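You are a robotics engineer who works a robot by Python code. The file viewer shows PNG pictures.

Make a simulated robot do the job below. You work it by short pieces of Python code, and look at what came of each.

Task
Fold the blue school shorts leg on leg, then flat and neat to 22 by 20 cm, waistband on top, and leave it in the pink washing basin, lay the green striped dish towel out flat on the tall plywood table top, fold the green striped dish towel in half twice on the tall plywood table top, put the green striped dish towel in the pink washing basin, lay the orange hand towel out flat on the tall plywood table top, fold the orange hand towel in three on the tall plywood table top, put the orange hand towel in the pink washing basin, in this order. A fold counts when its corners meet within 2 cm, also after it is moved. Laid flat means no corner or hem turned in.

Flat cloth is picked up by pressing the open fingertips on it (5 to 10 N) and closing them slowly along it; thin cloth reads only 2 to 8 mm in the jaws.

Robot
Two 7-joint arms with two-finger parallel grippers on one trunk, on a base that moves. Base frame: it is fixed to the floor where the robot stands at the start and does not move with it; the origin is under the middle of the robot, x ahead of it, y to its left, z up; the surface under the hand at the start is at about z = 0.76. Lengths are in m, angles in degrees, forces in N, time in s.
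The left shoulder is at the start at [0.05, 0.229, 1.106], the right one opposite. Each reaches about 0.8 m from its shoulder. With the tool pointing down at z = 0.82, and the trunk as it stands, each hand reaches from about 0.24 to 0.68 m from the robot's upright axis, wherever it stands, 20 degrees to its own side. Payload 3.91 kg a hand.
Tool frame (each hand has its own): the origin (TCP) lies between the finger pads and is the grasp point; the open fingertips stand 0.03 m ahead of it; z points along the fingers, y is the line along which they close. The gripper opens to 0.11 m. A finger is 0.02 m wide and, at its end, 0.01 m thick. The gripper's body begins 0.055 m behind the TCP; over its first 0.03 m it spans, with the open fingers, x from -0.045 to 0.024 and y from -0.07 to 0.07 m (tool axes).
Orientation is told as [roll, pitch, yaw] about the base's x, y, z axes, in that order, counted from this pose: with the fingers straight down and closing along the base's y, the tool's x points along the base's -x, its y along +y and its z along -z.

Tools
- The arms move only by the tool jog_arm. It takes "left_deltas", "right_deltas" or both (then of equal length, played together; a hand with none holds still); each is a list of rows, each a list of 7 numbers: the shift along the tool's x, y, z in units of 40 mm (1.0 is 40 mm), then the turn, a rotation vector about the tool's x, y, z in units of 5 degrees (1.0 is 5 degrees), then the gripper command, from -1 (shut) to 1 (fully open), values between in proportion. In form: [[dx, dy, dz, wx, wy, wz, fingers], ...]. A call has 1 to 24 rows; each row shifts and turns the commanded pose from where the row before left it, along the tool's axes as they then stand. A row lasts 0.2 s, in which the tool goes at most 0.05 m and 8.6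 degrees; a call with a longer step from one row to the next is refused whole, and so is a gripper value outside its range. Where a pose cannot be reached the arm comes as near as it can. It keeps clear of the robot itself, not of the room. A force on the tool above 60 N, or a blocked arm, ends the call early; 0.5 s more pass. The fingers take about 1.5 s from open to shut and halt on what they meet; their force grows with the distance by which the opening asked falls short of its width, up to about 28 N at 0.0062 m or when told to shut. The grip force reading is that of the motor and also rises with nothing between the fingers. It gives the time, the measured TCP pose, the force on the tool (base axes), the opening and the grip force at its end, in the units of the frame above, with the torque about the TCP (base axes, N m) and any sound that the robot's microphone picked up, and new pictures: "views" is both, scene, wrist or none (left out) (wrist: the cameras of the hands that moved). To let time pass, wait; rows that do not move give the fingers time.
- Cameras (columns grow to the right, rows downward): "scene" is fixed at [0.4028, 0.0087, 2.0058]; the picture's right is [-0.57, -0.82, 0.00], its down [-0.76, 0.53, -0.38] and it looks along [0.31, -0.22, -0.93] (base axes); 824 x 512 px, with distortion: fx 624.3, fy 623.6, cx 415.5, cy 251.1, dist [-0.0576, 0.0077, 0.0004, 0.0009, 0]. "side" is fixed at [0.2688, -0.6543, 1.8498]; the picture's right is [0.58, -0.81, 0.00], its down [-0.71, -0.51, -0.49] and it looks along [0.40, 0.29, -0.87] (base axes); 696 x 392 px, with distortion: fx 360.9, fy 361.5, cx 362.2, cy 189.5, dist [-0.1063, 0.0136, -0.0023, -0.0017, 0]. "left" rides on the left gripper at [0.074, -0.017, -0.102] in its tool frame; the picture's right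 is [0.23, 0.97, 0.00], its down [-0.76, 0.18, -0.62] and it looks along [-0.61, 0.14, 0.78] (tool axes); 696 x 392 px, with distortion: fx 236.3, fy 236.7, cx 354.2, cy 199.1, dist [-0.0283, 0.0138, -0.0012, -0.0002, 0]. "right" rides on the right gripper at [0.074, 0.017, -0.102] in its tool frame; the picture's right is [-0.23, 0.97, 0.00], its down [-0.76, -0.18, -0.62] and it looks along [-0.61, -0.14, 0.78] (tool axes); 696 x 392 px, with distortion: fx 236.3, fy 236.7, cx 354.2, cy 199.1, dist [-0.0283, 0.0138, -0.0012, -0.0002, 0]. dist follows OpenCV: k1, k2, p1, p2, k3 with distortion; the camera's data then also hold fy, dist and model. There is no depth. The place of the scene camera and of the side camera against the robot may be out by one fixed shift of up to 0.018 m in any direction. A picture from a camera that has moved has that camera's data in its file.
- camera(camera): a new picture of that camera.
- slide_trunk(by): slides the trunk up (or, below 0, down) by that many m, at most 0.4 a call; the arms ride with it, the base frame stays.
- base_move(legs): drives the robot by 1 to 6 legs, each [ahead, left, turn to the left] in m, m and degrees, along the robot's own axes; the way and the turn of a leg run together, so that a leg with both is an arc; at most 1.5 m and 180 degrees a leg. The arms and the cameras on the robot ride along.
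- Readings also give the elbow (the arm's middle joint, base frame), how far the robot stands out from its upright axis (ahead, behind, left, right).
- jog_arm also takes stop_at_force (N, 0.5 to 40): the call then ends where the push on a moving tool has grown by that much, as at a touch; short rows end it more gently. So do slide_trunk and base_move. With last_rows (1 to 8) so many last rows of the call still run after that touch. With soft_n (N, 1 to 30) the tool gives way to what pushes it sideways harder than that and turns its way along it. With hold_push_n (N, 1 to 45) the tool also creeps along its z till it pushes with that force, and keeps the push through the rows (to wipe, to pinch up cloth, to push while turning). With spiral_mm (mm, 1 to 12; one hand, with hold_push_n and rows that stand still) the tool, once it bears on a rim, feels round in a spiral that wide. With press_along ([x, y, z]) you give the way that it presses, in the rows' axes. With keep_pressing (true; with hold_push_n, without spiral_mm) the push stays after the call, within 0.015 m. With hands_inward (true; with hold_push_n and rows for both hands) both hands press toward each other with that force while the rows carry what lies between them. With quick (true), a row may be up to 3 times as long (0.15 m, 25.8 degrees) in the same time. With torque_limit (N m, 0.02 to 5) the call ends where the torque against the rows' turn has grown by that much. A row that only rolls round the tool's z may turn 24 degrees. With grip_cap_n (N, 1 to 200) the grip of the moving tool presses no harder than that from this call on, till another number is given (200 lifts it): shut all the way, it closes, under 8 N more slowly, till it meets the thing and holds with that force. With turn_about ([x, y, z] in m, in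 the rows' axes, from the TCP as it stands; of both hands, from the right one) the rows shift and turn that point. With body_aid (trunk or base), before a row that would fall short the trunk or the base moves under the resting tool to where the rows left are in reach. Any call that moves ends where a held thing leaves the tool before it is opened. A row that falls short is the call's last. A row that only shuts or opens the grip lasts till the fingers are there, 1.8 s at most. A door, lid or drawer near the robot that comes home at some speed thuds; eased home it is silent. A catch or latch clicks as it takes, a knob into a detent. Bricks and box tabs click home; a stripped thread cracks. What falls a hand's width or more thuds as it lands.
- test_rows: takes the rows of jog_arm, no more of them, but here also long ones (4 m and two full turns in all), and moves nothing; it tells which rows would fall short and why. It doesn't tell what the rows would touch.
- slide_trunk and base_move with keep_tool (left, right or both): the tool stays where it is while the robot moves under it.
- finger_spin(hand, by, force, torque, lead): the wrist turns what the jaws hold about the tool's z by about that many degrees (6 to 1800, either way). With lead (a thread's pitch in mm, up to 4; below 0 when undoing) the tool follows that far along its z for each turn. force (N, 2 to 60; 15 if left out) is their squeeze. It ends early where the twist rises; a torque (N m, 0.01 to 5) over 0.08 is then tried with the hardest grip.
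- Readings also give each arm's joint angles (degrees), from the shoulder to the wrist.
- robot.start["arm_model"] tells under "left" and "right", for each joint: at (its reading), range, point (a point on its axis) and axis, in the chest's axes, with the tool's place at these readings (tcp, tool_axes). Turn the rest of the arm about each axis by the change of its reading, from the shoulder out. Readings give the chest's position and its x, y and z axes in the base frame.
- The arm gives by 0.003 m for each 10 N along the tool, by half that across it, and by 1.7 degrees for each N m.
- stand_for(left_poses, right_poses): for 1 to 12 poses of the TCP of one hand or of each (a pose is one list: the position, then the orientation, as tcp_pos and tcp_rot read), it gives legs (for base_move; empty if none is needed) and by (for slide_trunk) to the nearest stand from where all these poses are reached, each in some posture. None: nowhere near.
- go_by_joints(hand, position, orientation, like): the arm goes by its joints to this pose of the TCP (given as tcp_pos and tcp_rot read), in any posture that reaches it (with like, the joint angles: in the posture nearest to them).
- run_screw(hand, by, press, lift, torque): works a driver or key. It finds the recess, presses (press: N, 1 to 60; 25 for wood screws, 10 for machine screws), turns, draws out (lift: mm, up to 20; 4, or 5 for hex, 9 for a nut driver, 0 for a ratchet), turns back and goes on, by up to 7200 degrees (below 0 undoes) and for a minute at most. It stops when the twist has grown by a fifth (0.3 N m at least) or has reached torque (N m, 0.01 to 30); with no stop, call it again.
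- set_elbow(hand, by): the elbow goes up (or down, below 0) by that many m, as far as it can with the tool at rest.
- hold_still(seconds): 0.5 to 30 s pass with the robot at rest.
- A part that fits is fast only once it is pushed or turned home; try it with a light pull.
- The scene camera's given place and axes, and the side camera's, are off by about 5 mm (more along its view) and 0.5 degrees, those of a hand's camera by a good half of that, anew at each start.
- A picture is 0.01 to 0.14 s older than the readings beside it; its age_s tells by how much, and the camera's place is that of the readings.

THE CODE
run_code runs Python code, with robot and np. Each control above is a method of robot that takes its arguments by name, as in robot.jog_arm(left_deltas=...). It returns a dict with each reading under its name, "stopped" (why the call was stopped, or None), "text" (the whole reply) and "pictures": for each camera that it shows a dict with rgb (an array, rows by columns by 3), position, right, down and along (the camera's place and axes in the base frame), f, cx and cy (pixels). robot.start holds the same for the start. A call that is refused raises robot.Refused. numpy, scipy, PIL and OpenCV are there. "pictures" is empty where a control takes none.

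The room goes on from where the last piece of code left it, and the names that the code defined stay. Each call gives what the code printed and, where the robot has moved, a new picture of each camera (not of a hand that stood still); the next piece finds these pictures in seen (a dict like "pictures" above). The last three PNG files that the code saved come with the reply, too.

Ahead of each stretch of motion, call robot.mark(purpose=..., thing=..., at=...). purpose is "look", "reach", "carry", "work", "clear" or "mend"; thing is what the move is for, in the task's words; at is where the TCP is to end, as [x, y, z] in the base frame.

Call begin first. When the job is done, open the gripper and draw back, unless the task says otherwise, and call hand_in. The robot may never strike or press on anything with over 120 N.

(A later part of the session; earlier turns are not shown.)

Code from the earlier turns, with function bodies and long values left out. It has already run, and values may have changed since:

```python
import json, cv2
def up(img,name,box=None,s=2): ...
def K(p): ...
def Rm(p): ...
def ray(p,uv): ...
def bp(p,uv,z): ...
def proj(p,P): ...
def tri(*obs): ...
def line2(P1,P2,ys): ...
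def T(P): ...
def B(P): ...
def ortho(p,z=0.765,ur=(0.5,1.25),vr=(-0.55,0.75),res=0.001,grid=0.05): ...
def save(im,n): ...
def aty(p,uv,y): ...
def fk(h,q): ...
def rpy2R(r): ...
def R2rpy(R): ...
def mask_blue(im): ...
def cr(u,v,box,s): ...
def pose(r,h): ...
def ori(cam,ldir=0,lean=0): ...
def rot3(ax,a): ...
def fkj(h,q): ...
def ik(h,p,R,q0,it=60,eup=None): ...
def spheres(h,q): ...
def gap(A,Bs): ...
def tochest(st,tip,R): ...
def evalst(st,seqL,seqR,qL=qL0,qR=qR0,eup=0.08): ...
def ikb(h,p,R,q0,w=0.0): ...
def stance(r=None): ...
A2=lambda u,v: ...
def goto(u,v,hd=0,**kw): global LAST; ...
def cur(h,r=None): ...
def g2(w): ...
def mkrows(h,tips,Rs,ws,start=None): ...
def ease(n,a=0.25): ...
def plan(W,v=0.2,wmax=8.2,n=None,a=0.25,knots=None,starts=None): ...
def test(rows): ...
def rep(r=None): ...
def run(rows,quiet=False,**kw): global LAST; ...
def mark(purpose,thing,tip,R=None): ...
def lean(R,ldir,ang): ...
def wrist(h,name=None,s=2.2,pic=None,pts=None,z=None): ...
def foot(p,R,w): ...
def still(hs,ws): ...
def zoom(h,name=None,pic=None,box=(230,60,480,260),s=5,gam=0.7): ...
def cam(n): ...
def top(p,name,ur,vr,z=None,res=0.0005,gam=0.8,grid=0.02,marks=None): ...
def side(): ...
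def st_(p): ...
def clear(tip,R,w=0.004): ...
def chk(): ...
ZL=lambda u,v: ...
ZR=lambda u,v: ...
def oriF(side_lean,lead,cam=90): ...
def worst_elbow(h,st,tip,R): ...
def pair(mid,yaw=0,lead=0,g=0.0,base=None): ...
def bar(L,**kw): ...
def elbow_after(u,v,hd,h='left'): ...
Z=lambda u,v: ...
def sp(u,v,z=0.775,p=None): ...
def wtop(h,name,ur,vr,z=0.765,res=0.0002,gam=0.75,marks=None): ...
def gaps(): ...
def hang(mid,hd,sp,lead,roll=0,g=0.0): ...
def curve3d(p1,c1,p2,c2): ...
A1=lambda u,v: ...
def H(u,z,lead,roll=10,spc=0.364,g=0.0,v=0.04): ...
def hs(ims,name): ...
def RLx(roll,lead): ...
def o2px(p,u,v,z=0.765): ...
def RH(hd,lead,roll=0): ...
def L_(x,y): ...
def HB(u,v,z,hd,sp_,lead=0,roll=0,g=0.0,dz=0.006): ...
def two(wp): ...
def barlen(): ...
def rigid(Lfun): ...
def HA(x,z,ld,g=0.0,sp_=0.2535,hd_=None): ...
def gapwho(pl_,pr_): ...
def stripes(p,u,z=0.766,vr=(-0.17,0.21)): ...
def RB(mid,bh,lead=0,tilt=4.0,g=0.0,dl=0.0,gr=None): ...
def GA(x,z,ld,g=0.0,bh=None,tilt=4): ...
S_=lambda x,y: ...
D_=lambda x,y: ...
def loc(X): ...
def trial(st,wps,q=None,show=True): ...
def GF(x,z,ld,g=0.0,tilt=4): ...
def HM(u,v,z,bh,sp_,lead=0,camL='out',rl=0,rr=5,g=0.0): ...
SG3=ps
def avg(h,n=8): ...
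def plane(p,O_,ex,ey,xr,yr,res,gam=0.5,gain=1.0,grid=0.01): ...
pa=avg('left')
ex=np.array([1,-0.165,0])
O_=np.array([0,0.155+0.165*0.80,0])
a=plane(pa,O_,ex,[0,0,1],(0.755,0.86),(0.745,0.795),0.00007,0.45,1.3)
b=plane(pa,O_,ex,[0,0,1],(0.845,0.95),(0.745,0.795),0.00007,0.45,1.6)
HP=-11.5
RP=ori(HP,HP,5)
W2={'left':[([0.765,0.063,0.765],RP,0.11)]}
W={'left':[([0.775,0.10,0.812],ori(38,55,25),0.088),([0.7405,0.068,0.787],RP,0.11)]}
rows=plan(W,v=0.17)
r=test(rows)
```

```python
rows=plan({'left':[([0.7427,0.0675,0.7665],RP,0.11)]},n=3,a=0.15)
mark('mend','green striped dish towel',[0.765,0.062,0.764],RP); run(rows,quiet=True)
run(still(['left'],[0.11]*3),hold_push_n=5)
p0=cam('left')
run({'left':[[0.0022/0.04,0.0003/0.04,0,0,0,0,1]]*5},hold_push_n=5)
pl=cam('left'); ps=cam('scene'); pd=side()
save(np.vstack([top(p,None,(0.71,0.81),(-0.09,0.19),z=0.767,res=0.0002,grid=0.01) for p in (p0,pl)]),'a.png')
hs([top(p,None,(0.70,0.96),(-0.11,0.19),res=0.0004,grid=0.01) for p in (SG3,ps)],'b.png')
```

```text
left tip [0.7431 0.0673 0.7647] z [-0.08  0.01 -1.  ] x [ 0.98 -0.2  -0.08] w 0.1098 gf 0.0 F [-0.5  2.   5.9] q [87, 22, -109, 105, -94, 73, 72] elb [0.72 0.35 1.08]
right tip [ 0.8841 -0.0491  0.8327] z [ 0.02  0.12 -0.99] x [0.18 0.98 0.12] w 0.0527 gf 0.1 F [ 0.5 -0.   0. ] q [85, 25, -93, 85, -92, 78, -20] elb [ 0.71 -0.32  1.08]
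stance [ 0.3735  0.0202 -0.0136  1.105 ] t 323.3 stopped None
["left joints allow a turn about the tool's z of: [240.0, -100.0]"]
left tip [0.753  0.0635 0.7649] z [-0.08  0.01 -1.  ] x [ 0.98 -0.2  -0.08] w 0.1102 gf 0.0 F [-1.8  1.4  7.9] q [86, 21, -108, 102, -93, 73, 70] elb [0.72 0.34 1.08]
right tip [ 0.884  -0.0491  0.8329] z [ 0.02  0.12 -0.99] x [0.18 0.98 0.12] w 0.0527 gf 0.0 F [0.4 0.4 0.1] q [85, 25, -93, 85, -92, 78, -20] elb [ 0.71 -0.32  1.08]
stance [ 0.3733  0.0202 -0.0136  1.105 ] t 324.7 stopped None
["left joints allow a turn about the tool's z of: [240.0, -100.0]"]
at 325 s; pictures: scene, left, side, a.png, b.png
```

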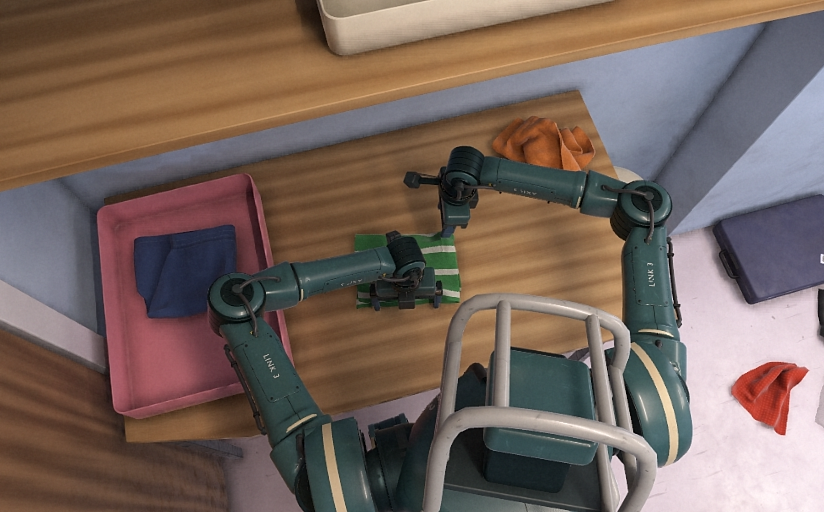

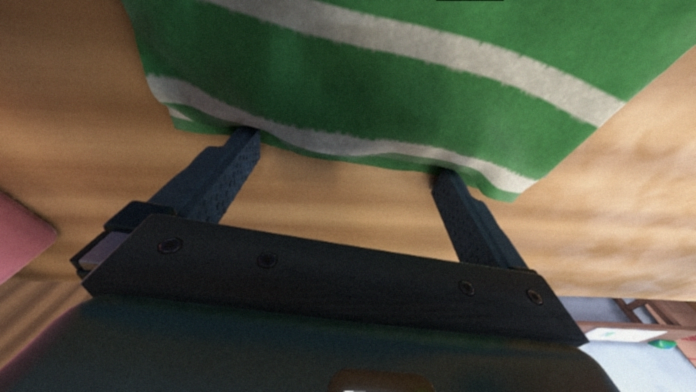

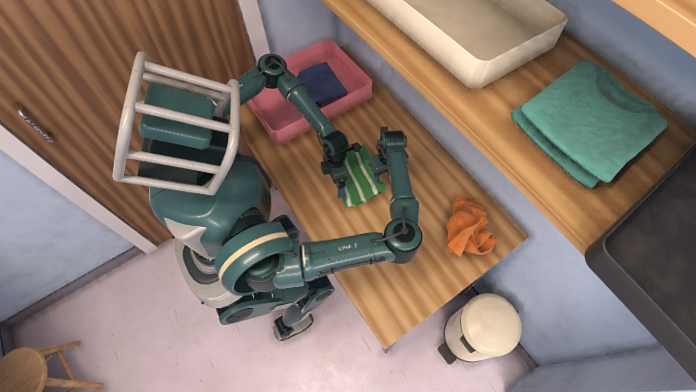

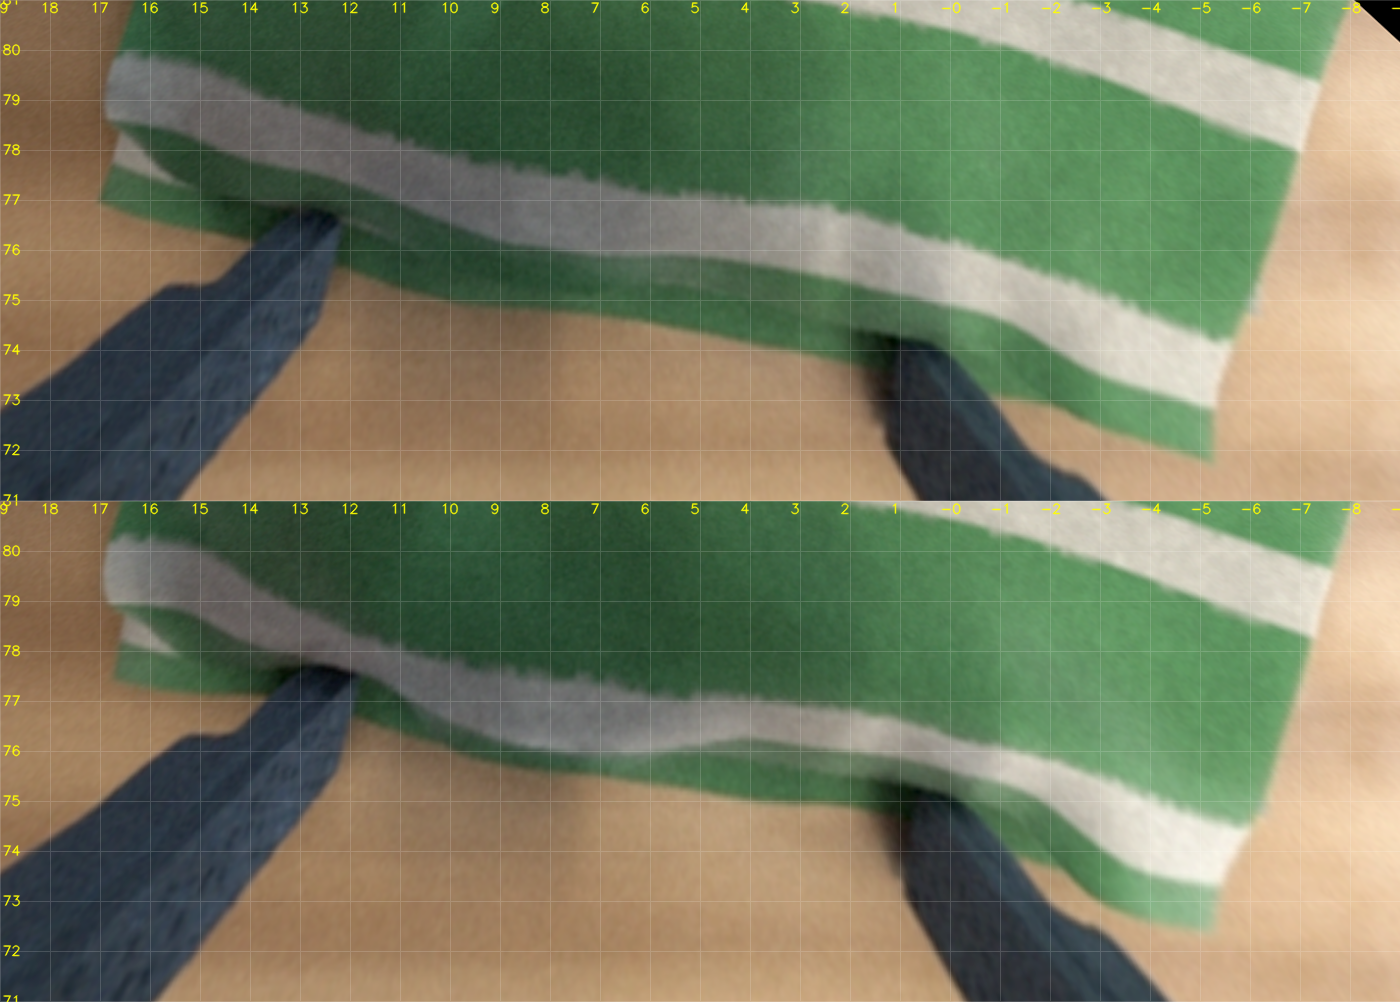

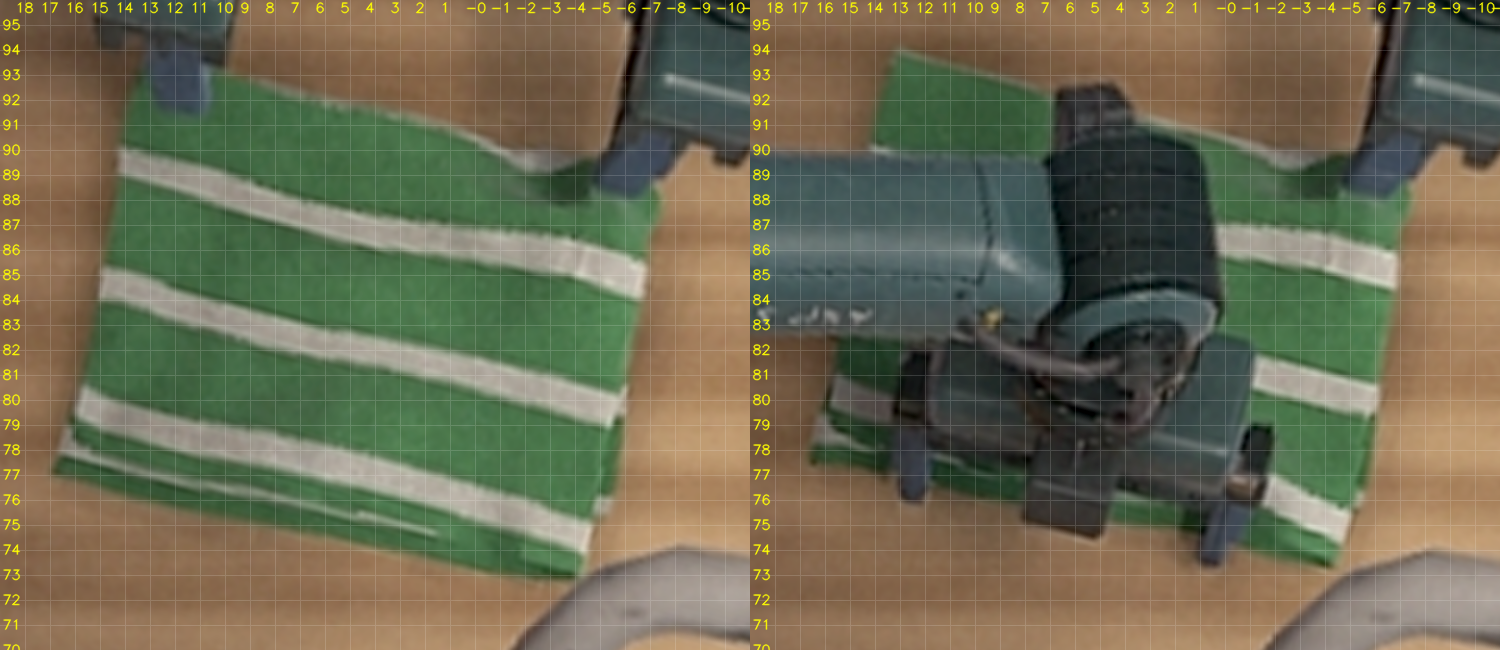

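```python
run({'left':[[0.0025/0.04,0.0002/0.04,0,0,0,0,1]]*4},hold_push_n=4)
p1=pl; pl=cam('left'); ps2=cam('scene'); pd=side()
save(np.vstack([top(p,None,(0.71,0.82),(-0.09,0.19),z=0.767,res=0.0002,grid=0.01) for p in (p1,pl)]),'a.png')
hs([top(p,None,(0.70,0.96),(-0.11,0.19),res=0.0004,grid=0.01) for p in (ps,ps2)],'b.png')
up(pd['rgb'],'c.png',(315,135,395,220),10)
```

```text
left tip [0.7618 0.0606 0.7651] z [-0.08  0.01 -1.  ] x [ 0.98 -0.2  -0.09] w 0.1102 gf 0.1 F [-1.5  1.2  5.3] q [86, 20, -108, 100, -92, 74, 69] elb [0.72 0.34 1.08]
right tip [ 0.8841 -0.0491  0.8328] z [ 0.02  0.12 -0.99] x [0.18 0.98 0.12] w 0.0527 gf 0.0 F [0.2 0.2 0.1] q [85, 25, -93, 85, -92, 78, -20] elb [ 0.71 -0.32  1.08]
stance [ 0.3735  0.0201 -0.0136  1.1049] t 326.0 stopped None
["left joints allow a turn about the tool's z of: [240.0, -100.0]"]
at 326 s; pictures: scene, left, side, a.png, b.png, c.png
```

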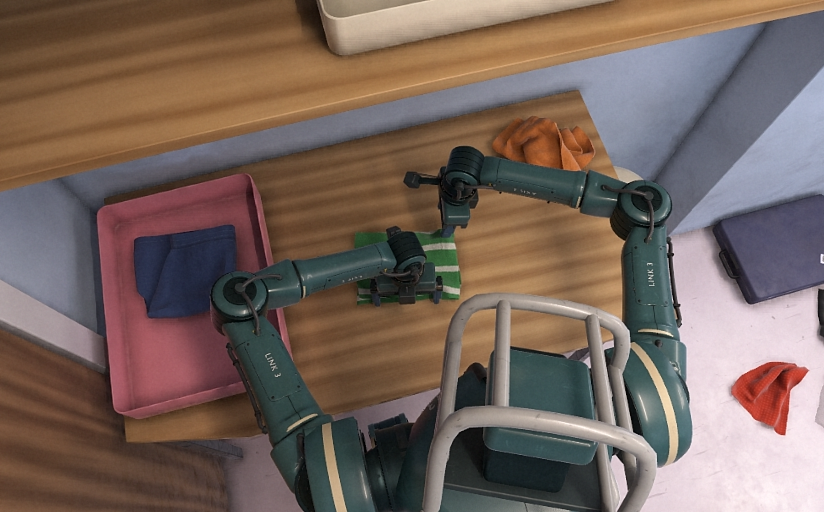

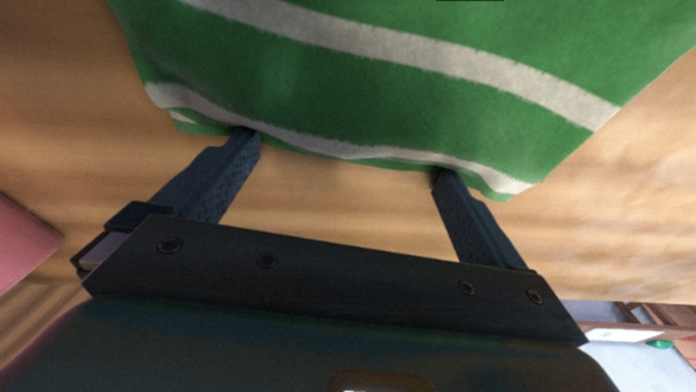

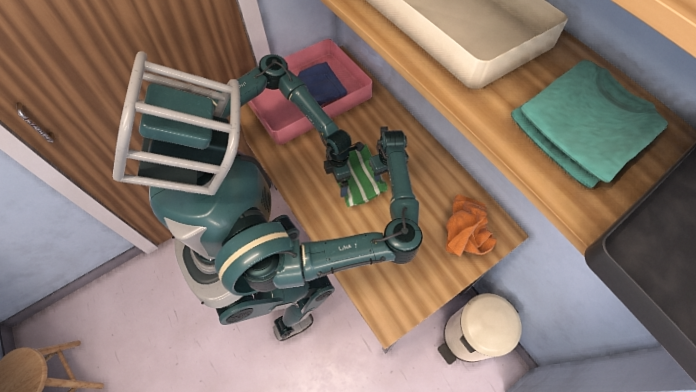

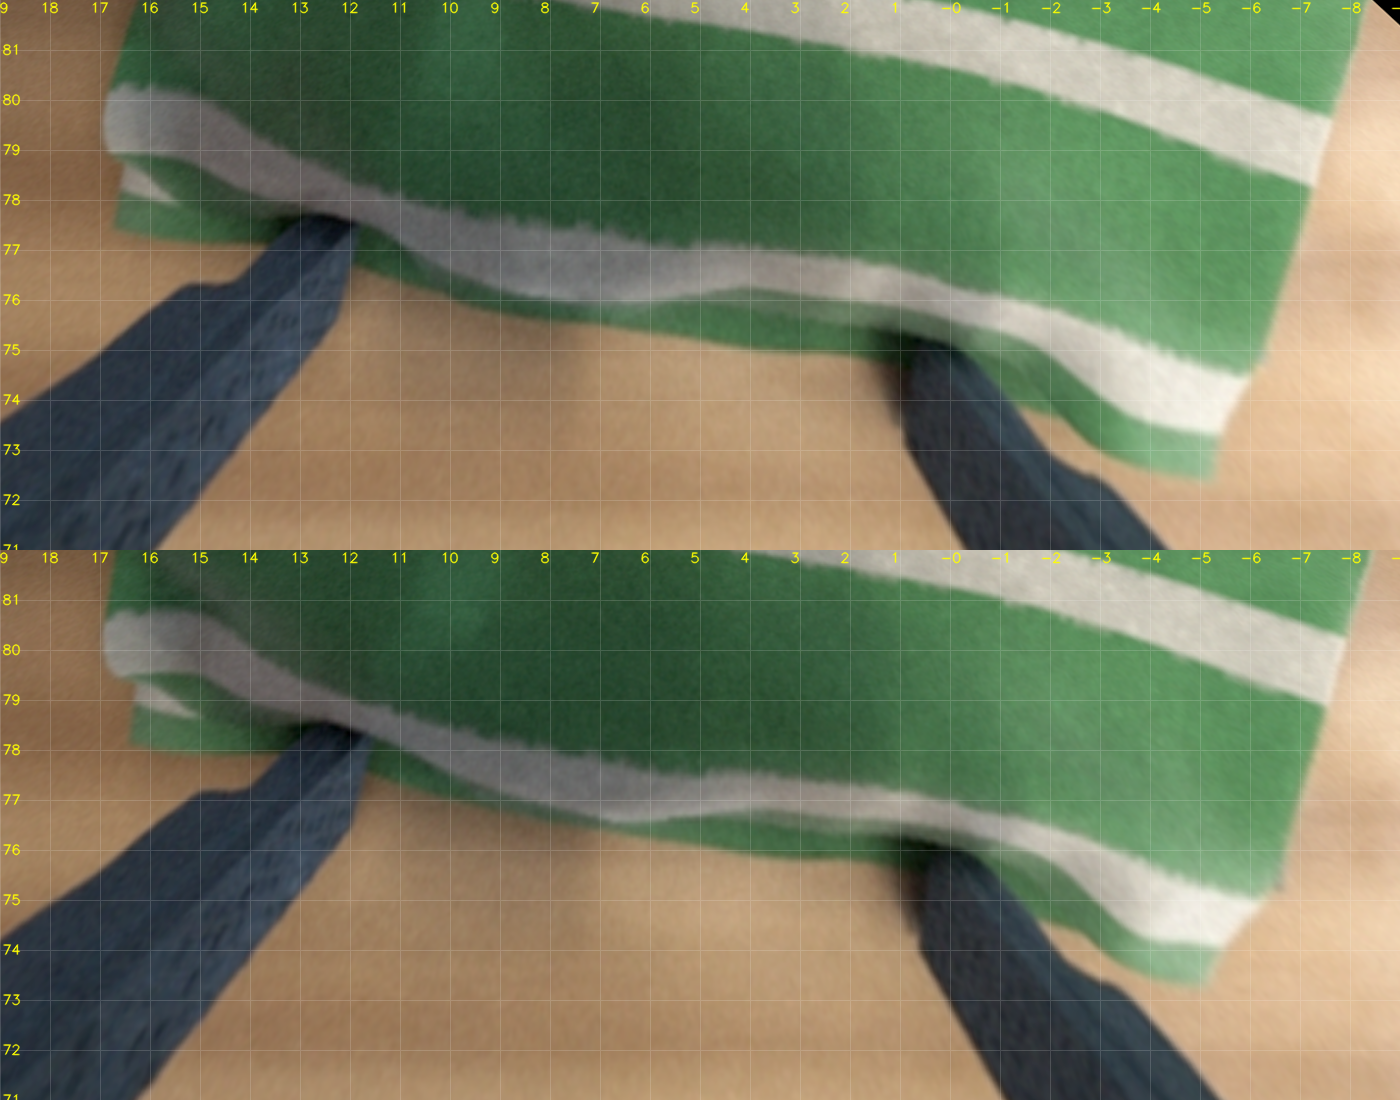

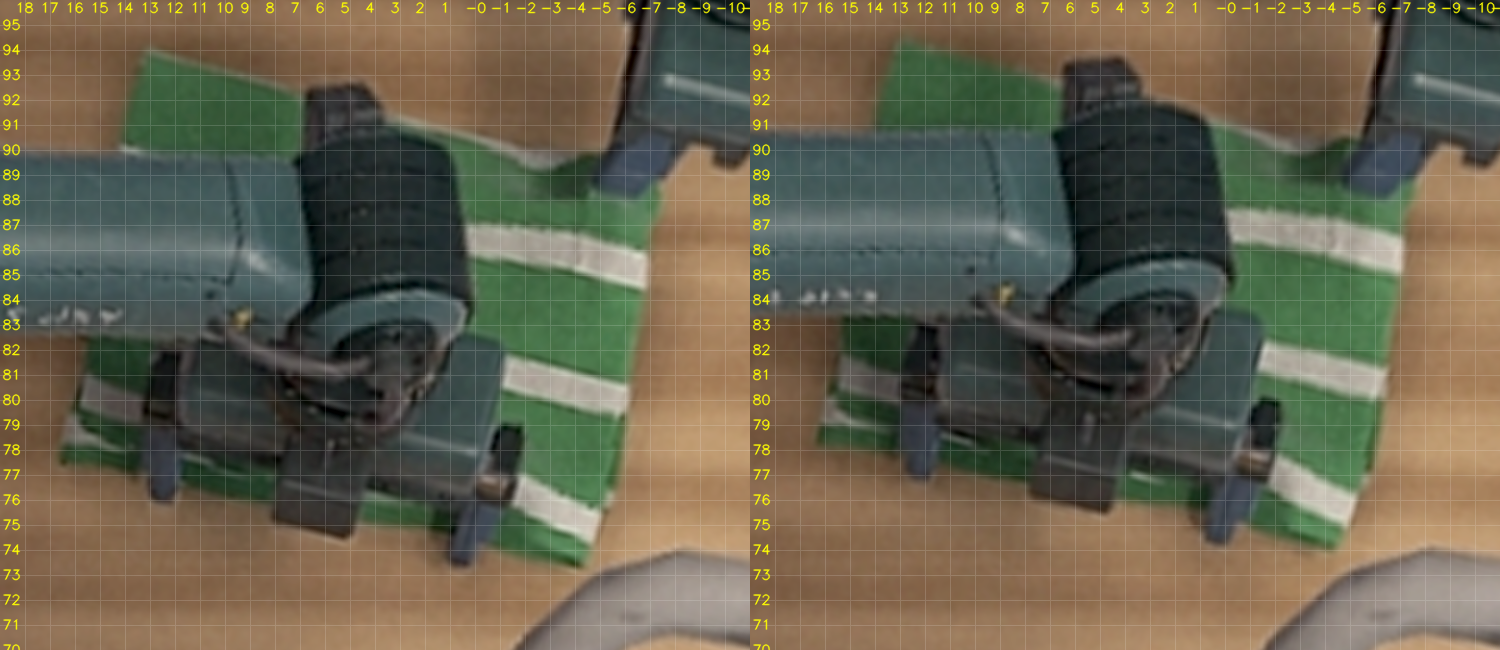

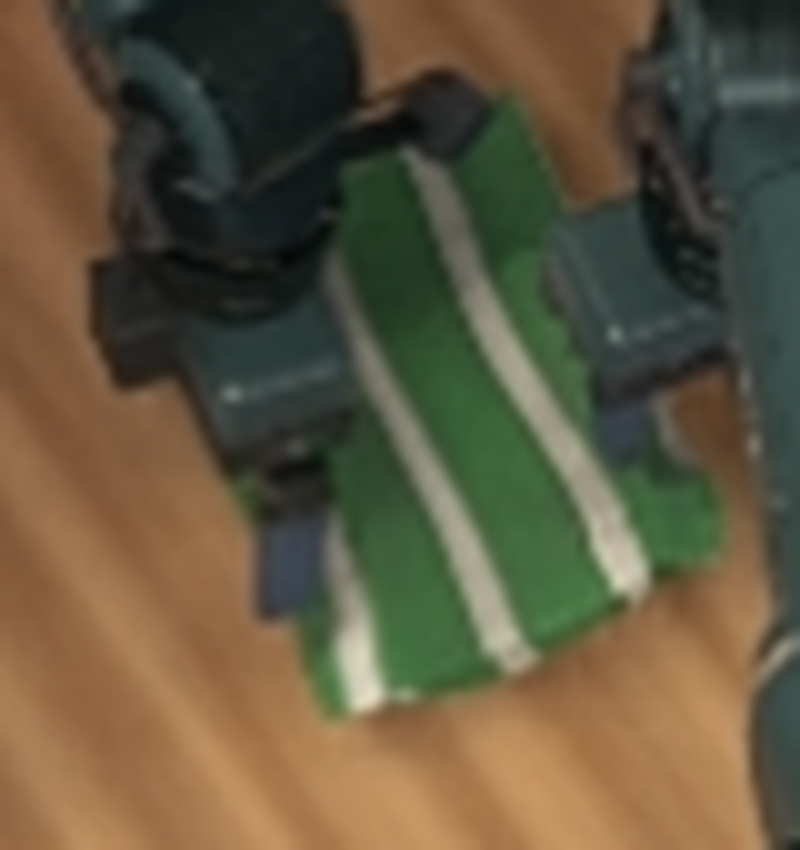

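```python
tl,Rl=cur('left'); dP=np.array([np.cos(np.radians(HP-2)),np.sin(np.radians(HP-2)),0])
rows=plan({'left':[(tl+dP*0.002+[0,0,0.0078],Rl,0.11),(tl+dP*0.014+[0,0,0.008],Rl,0.11)]},n=6,a=0.1,knots=[0,0.35,1])
mark('mend','green striped dish towel',tl+dP*0.014+[0,0,0.0065],Rl); run(rows)
p2=pl; pl=cam('left'); ps3=cam('scene'); pd=side()
save(np.vstack([top(p,None,(0.72,0.83),(-0.09,0.19),z=0.767,res=0.0002,grid=0.01) for p in (p2,pl)]),'a.png')
hs([top(p,None,(0.70,0.96),(-0.11,0.19),res=0.0004,grid=0.01) for p in (ps2,ps3)],'b.png')
up(pd['rgb'],'c.png',(315,135,395,220),10)
```

```text
left tip [0.776  0.0578 0.7719] z [-0.08  0.02 -1.  ] x [ 0.98 -0.2  -0.09] w 0.1102 gf 0.2 F [-0.2  0.9  0.4] q [87, 19, -107, 97, -91, 75, 66] elb [0.72 0.33 1.08]
right tip [ 0.8843 -0.0492  0.8327] z [ 0.02  0.12 -0.99] x [0.18 0.98 0.12] w 0.0527 gf 0.2 F [ 0.7  0.2 -0.3] q [85, 25, -93, 85, -92, 78, -20] elb [ 0.71 -0.32  1.08]
stance [ 0.3739  0.0202 -0.0136  1.1049] t 327.6 stopped None
["left joints allow a turn about the tool's z of: [230.0, -100.0]"]
at 328 s; pictures: scene, left, side, a.png, b.png, c.png
```

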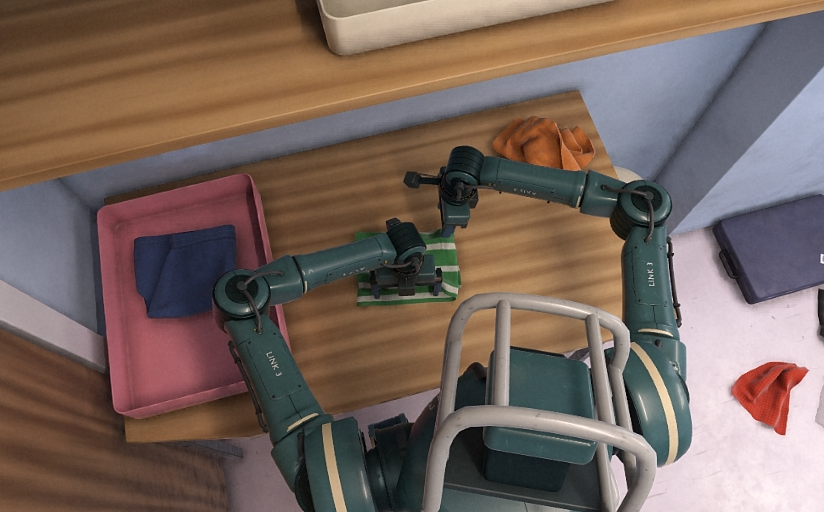

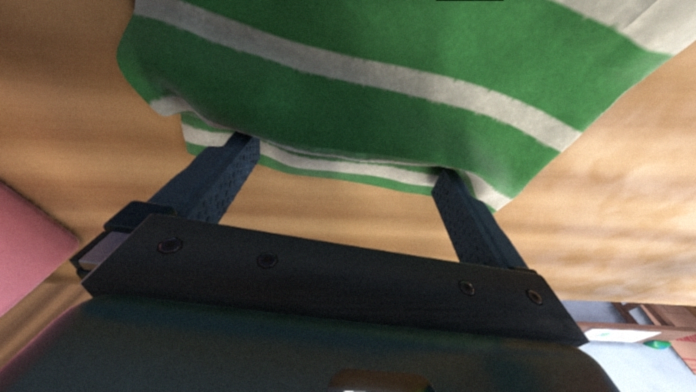

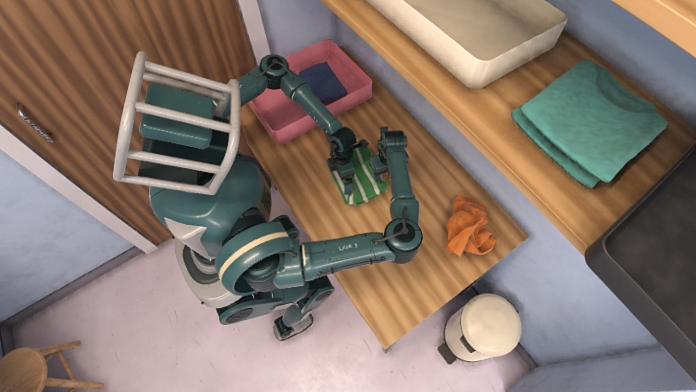

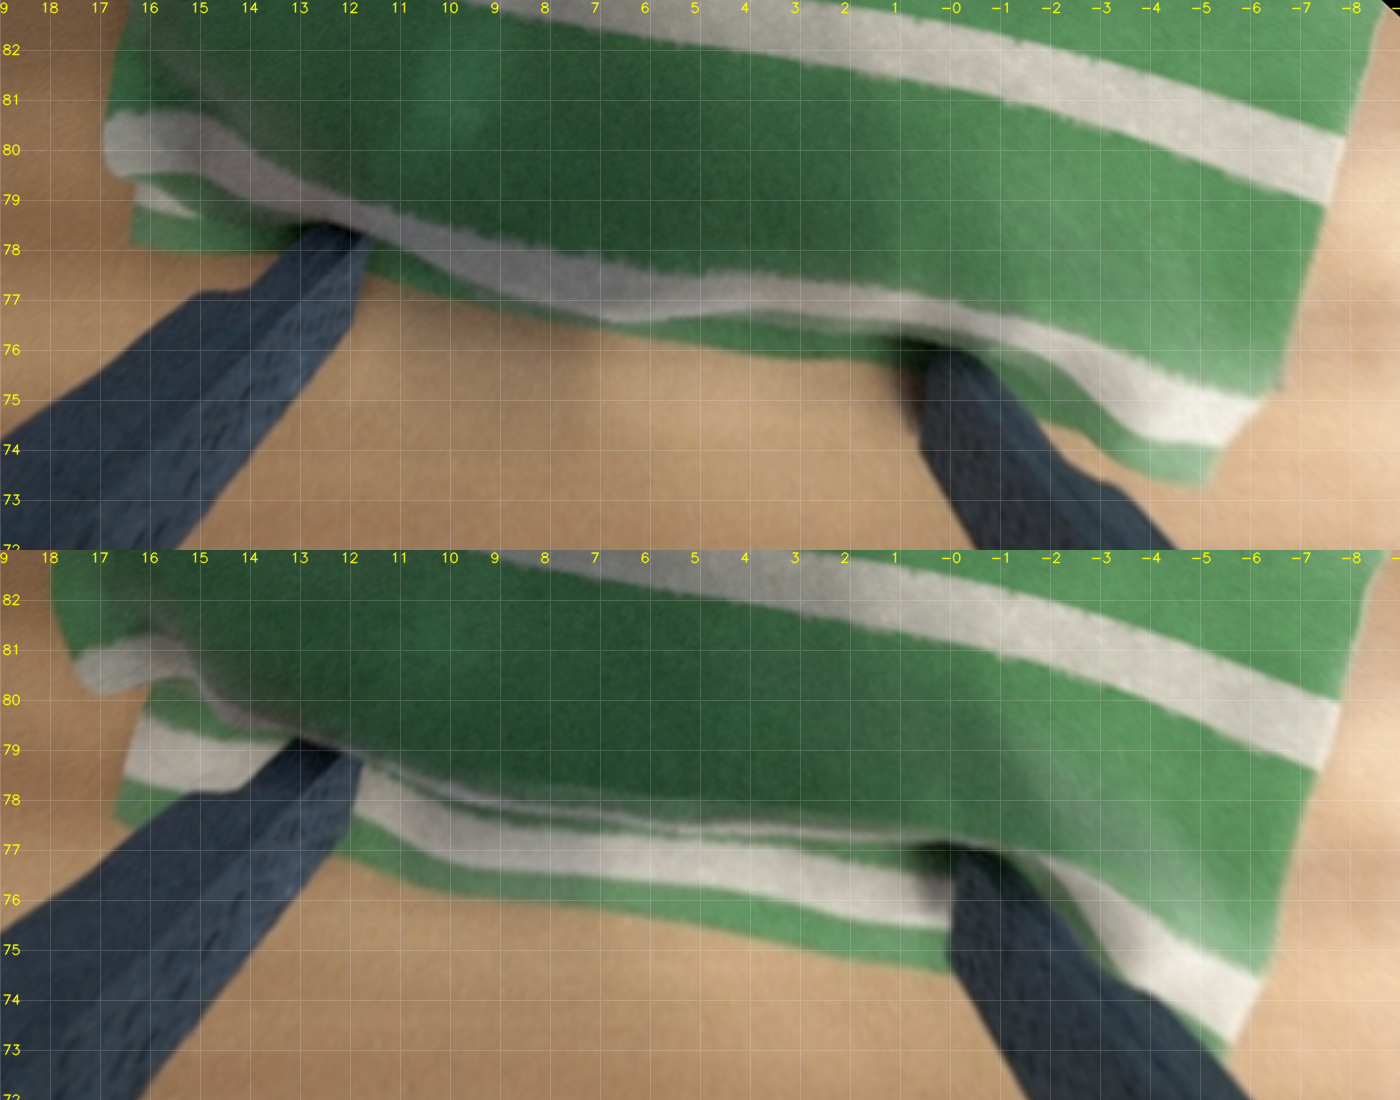

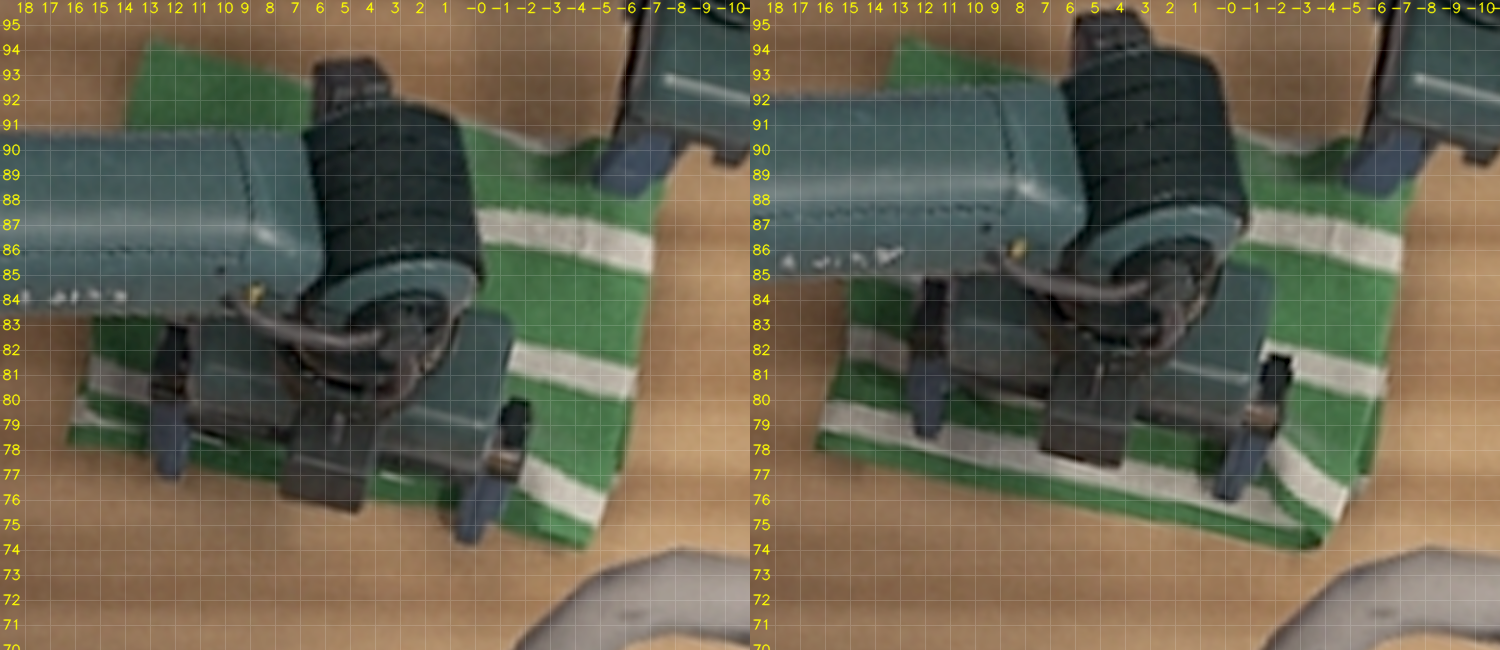

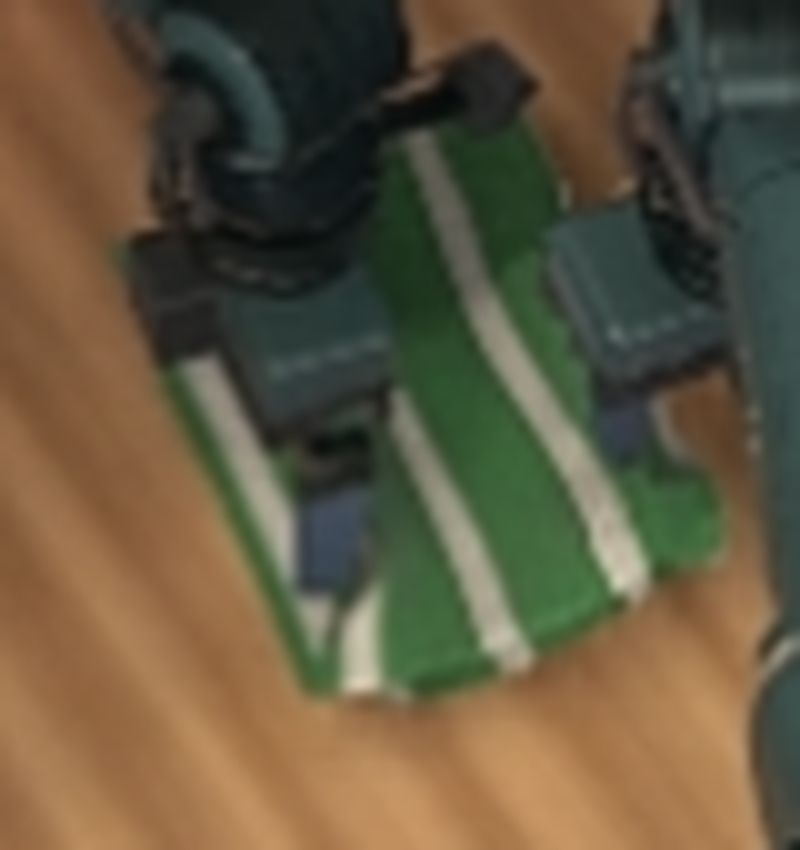

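```python
tl,Rl=cur('left'); RP2=ori(HP,HP,2); RRp=ori(78.5,-101.5,9)
W={'left':[(tl-dP*0.024+[0,0,0.001],Rl,0.11),([0.752,0.085,0.79],RP2,0.08),([0.768,0.128,0.787],RP2,0.03)],
   'right':[([0.85,-0.052,0.83],ori(78.5,-101.5,8),0.04),([0.78,-0.05,0.81],RRp,0.012),([0.732,-0.038,0.785],RRp,0.0)]}
rows=plan(W,n=11,a=0.15,knots=[0,0.3,0.62,1]); r=test(rows); gaps()
if 'every row' in r['text']:
    mark('mend','green striped dish towel',W['left'][-1][0],RP2); run(rows)
    pl=cam('left'); pr=cam('right'); tl,Rl=cur('left'); tr_,Rr_=cur('right')
    top(pl,'a.png',(0.73,0.84),(0.02,0.20),z=0.767,res=0.00014,grid=0.01,marks=foot(np.r_[tl[:2],0.764],Rl,0.03))
    top(pr,'b.png',(0.70,0.82),(-0.08,0.06),z=0.762,res=0.00014,grid=0.01,marks=foot(np.r_[tr_[:2],0.758],Rr_,0.002))
```

```text
11 rows: every row is in reach
gap min 0.011 ik err 0.0 end q [  90.   33. -109.  109.  -94.   73.   66.] [  79.   34.  -98.  118. -106.   73.    8.]
left tip [0.7681 0.1286 0.7865] z [-0.04  0.01 -1.  ] x [ 0.98 -0.2  -0.04] w 0.0306 gf 0.1 F [-0.1  0.7  0.3] q [90, 33, -108, 109, -94, 74, 65] elb [0.69 0.4  1.1 ]
right tip [ 0.7317 -0.0382  0.7851] z [ 0.03  0.16 -0.99] x [0.2  0.97 0.16] w 0.0 gf 21.4 F [ 0.6 -0.1 -0.1] q [78, 34, -98, 118, -106, 73, 8] elb [ 0.69 -0.37  1.05]
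stance [ 0.3738  0.02   -0.0136  1.1049] t 330.3 stopped None
["left joints allow a turn about the tool's z of: [230.0, -110.0]", "right joints allow a turn about the tool's z of: [170.0, -180.0]"]
at 330 s; pictures: scene, right, left, side, a.png, b.png
```

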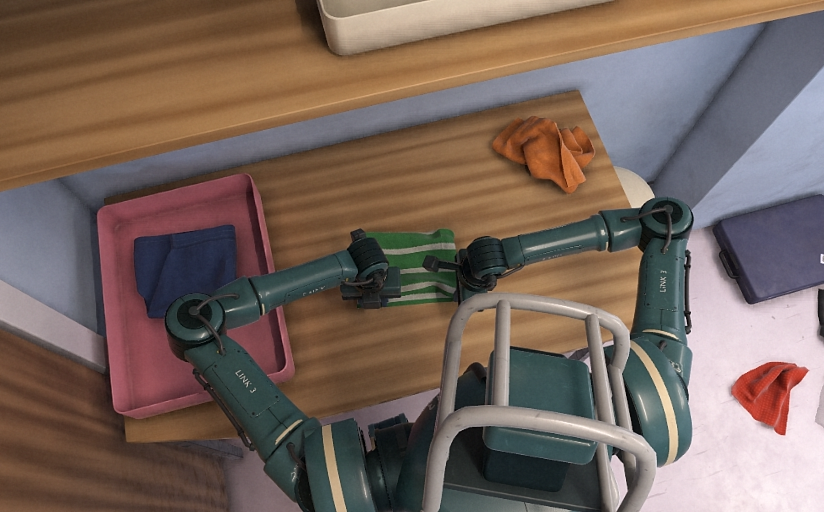

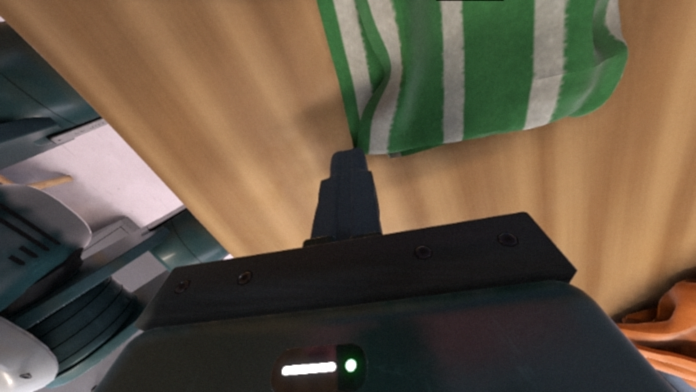

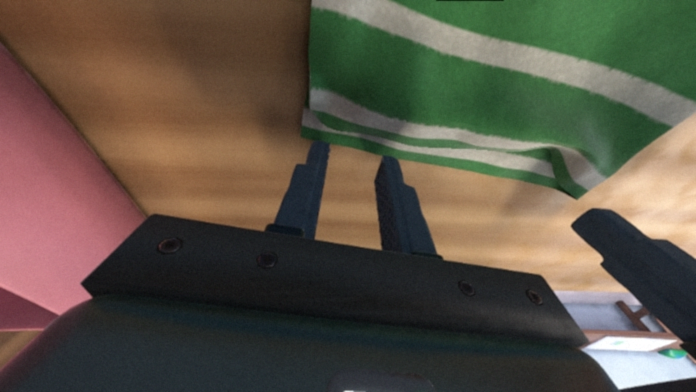

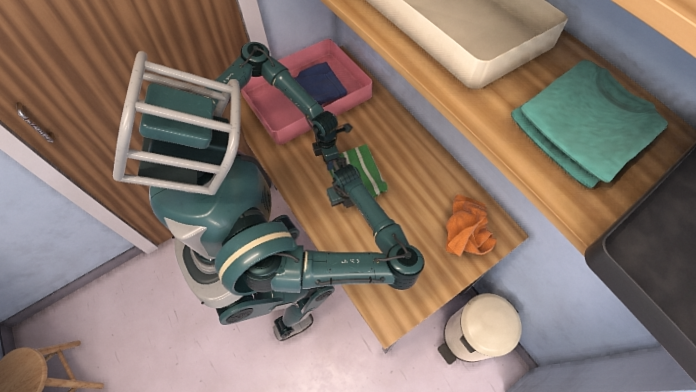

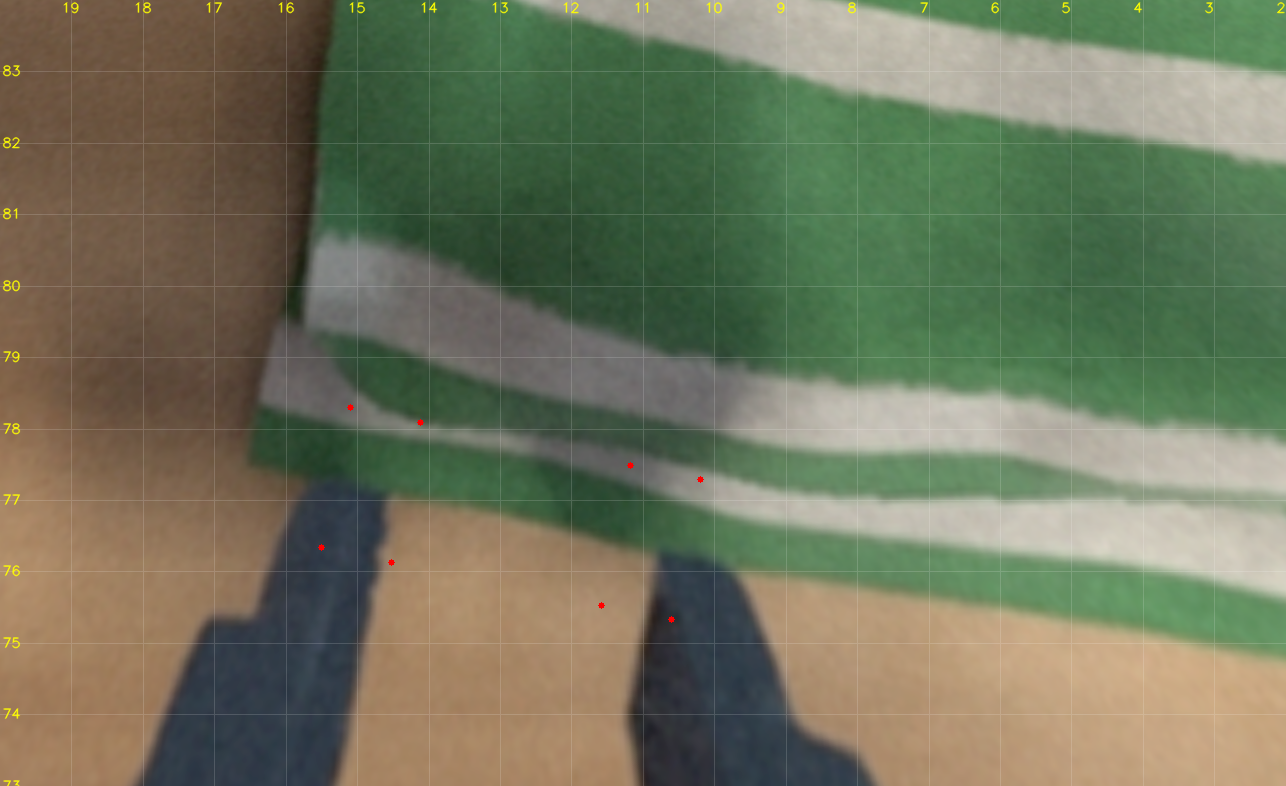

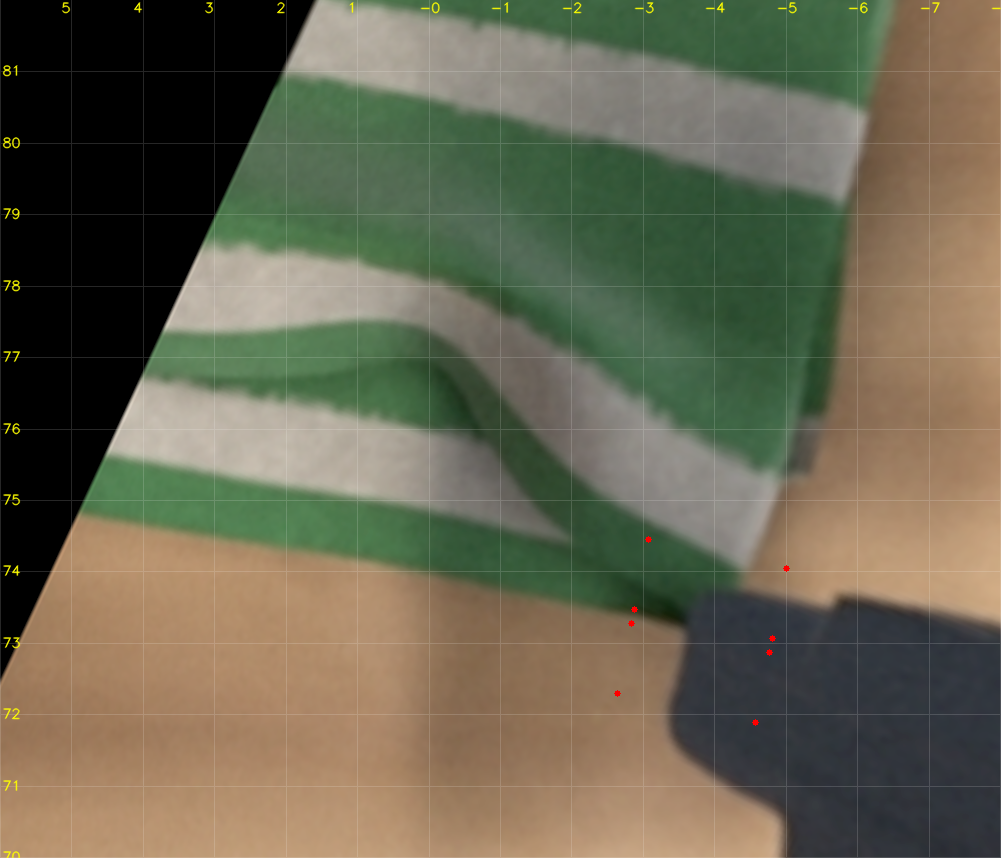

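```python
rows=plan({'left':[([0.7705,0.1335,0.7665],RP2,0.03)]},n=3,a=0.15); gaps()
mark('mend','green striped dish towel',[0.7705,0.1335,0.764],RP2); run(rows,quiet=True)
run(still(['left'],[0.03]*3),hold_push_n=6)
p0=cam('left')
ws=[0.025,0.019,0.013,0.007,0.0,0.0]; dw=-np.diff([0.03]+ws)
run({'left':[[0,0.44*d/0.04,0,0,0,0,g2(w)] for d,w in zip(dw,ws)]},hold_push_n=6)
pl=cam('left')
save(np.vstack([top(p,None,(0.745,0.825),(0.0,0.20),z=0.767,res=0.00015,grid=0.01) for p in (p0,pl)]),'a.png')
```

```text
gap min 0.023 ik err 0.0 end q [  88.   33. -109.  108.  -97.   72.   65.] [  78.   34.  -98.  118. -106.   73.    8.]
left tip [0.7709 0.1329 0.765 ] z [-0.03  0.01 -1.  ] x [ 0.98 -0.2  -0.03] w 0.0306 gf 0.0 F [-1.2  1.4  7.2] q [87, 33, -109, 108, -97, 72, 64] elb [0.69 0.4  1.09]
right tip [ 0.7315 -0.0381  0.7854] z [ 0.03  0.16 -0.99] x [0.2  0.97 0.16] w 0.0 gf 22.0 F [ 0.6  0.  -0.4] q [78, 34, -98, 118, -106, 73, 8] elb [ 0.69 -0.37  1.05]
stance [ 0.3734  0.0201 -0.0136  1.1051] t 332.1 stopped None
["left joints allow a turn about the tool's z of: [230.0, -110.0]"]
left tip [0.7682 0.1206 0.7649] z [-0.03  0.01 -1.  ] x [ 0.98 -0.19 -0.03] w 0.0 gf 17.5 F [1.  2.  5.2] q [87, 31, -109, 107, -97, 72, 67] elb [0.7  0.39 1.08]
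right tip [ 0.7315 -0.0382  0.7849] z [ 0.03  0.15 -0.99] x [0.2  0.97 0.16] w 0.0 gf 21.8 F [ 0.7 -0.2 -0.2] q [78, 34, -98, 118, -107, 73, 8] elb [ 0.69 -0.37  1.05]
stance [ 0.3736  0.0202 -0.0136  1.1049] t 333.7 stopped None
["left joints allow a turn about the tool's z of: [230.0, -110.0]"]
at 334 s; pictures: scene, left, side, a.png
```

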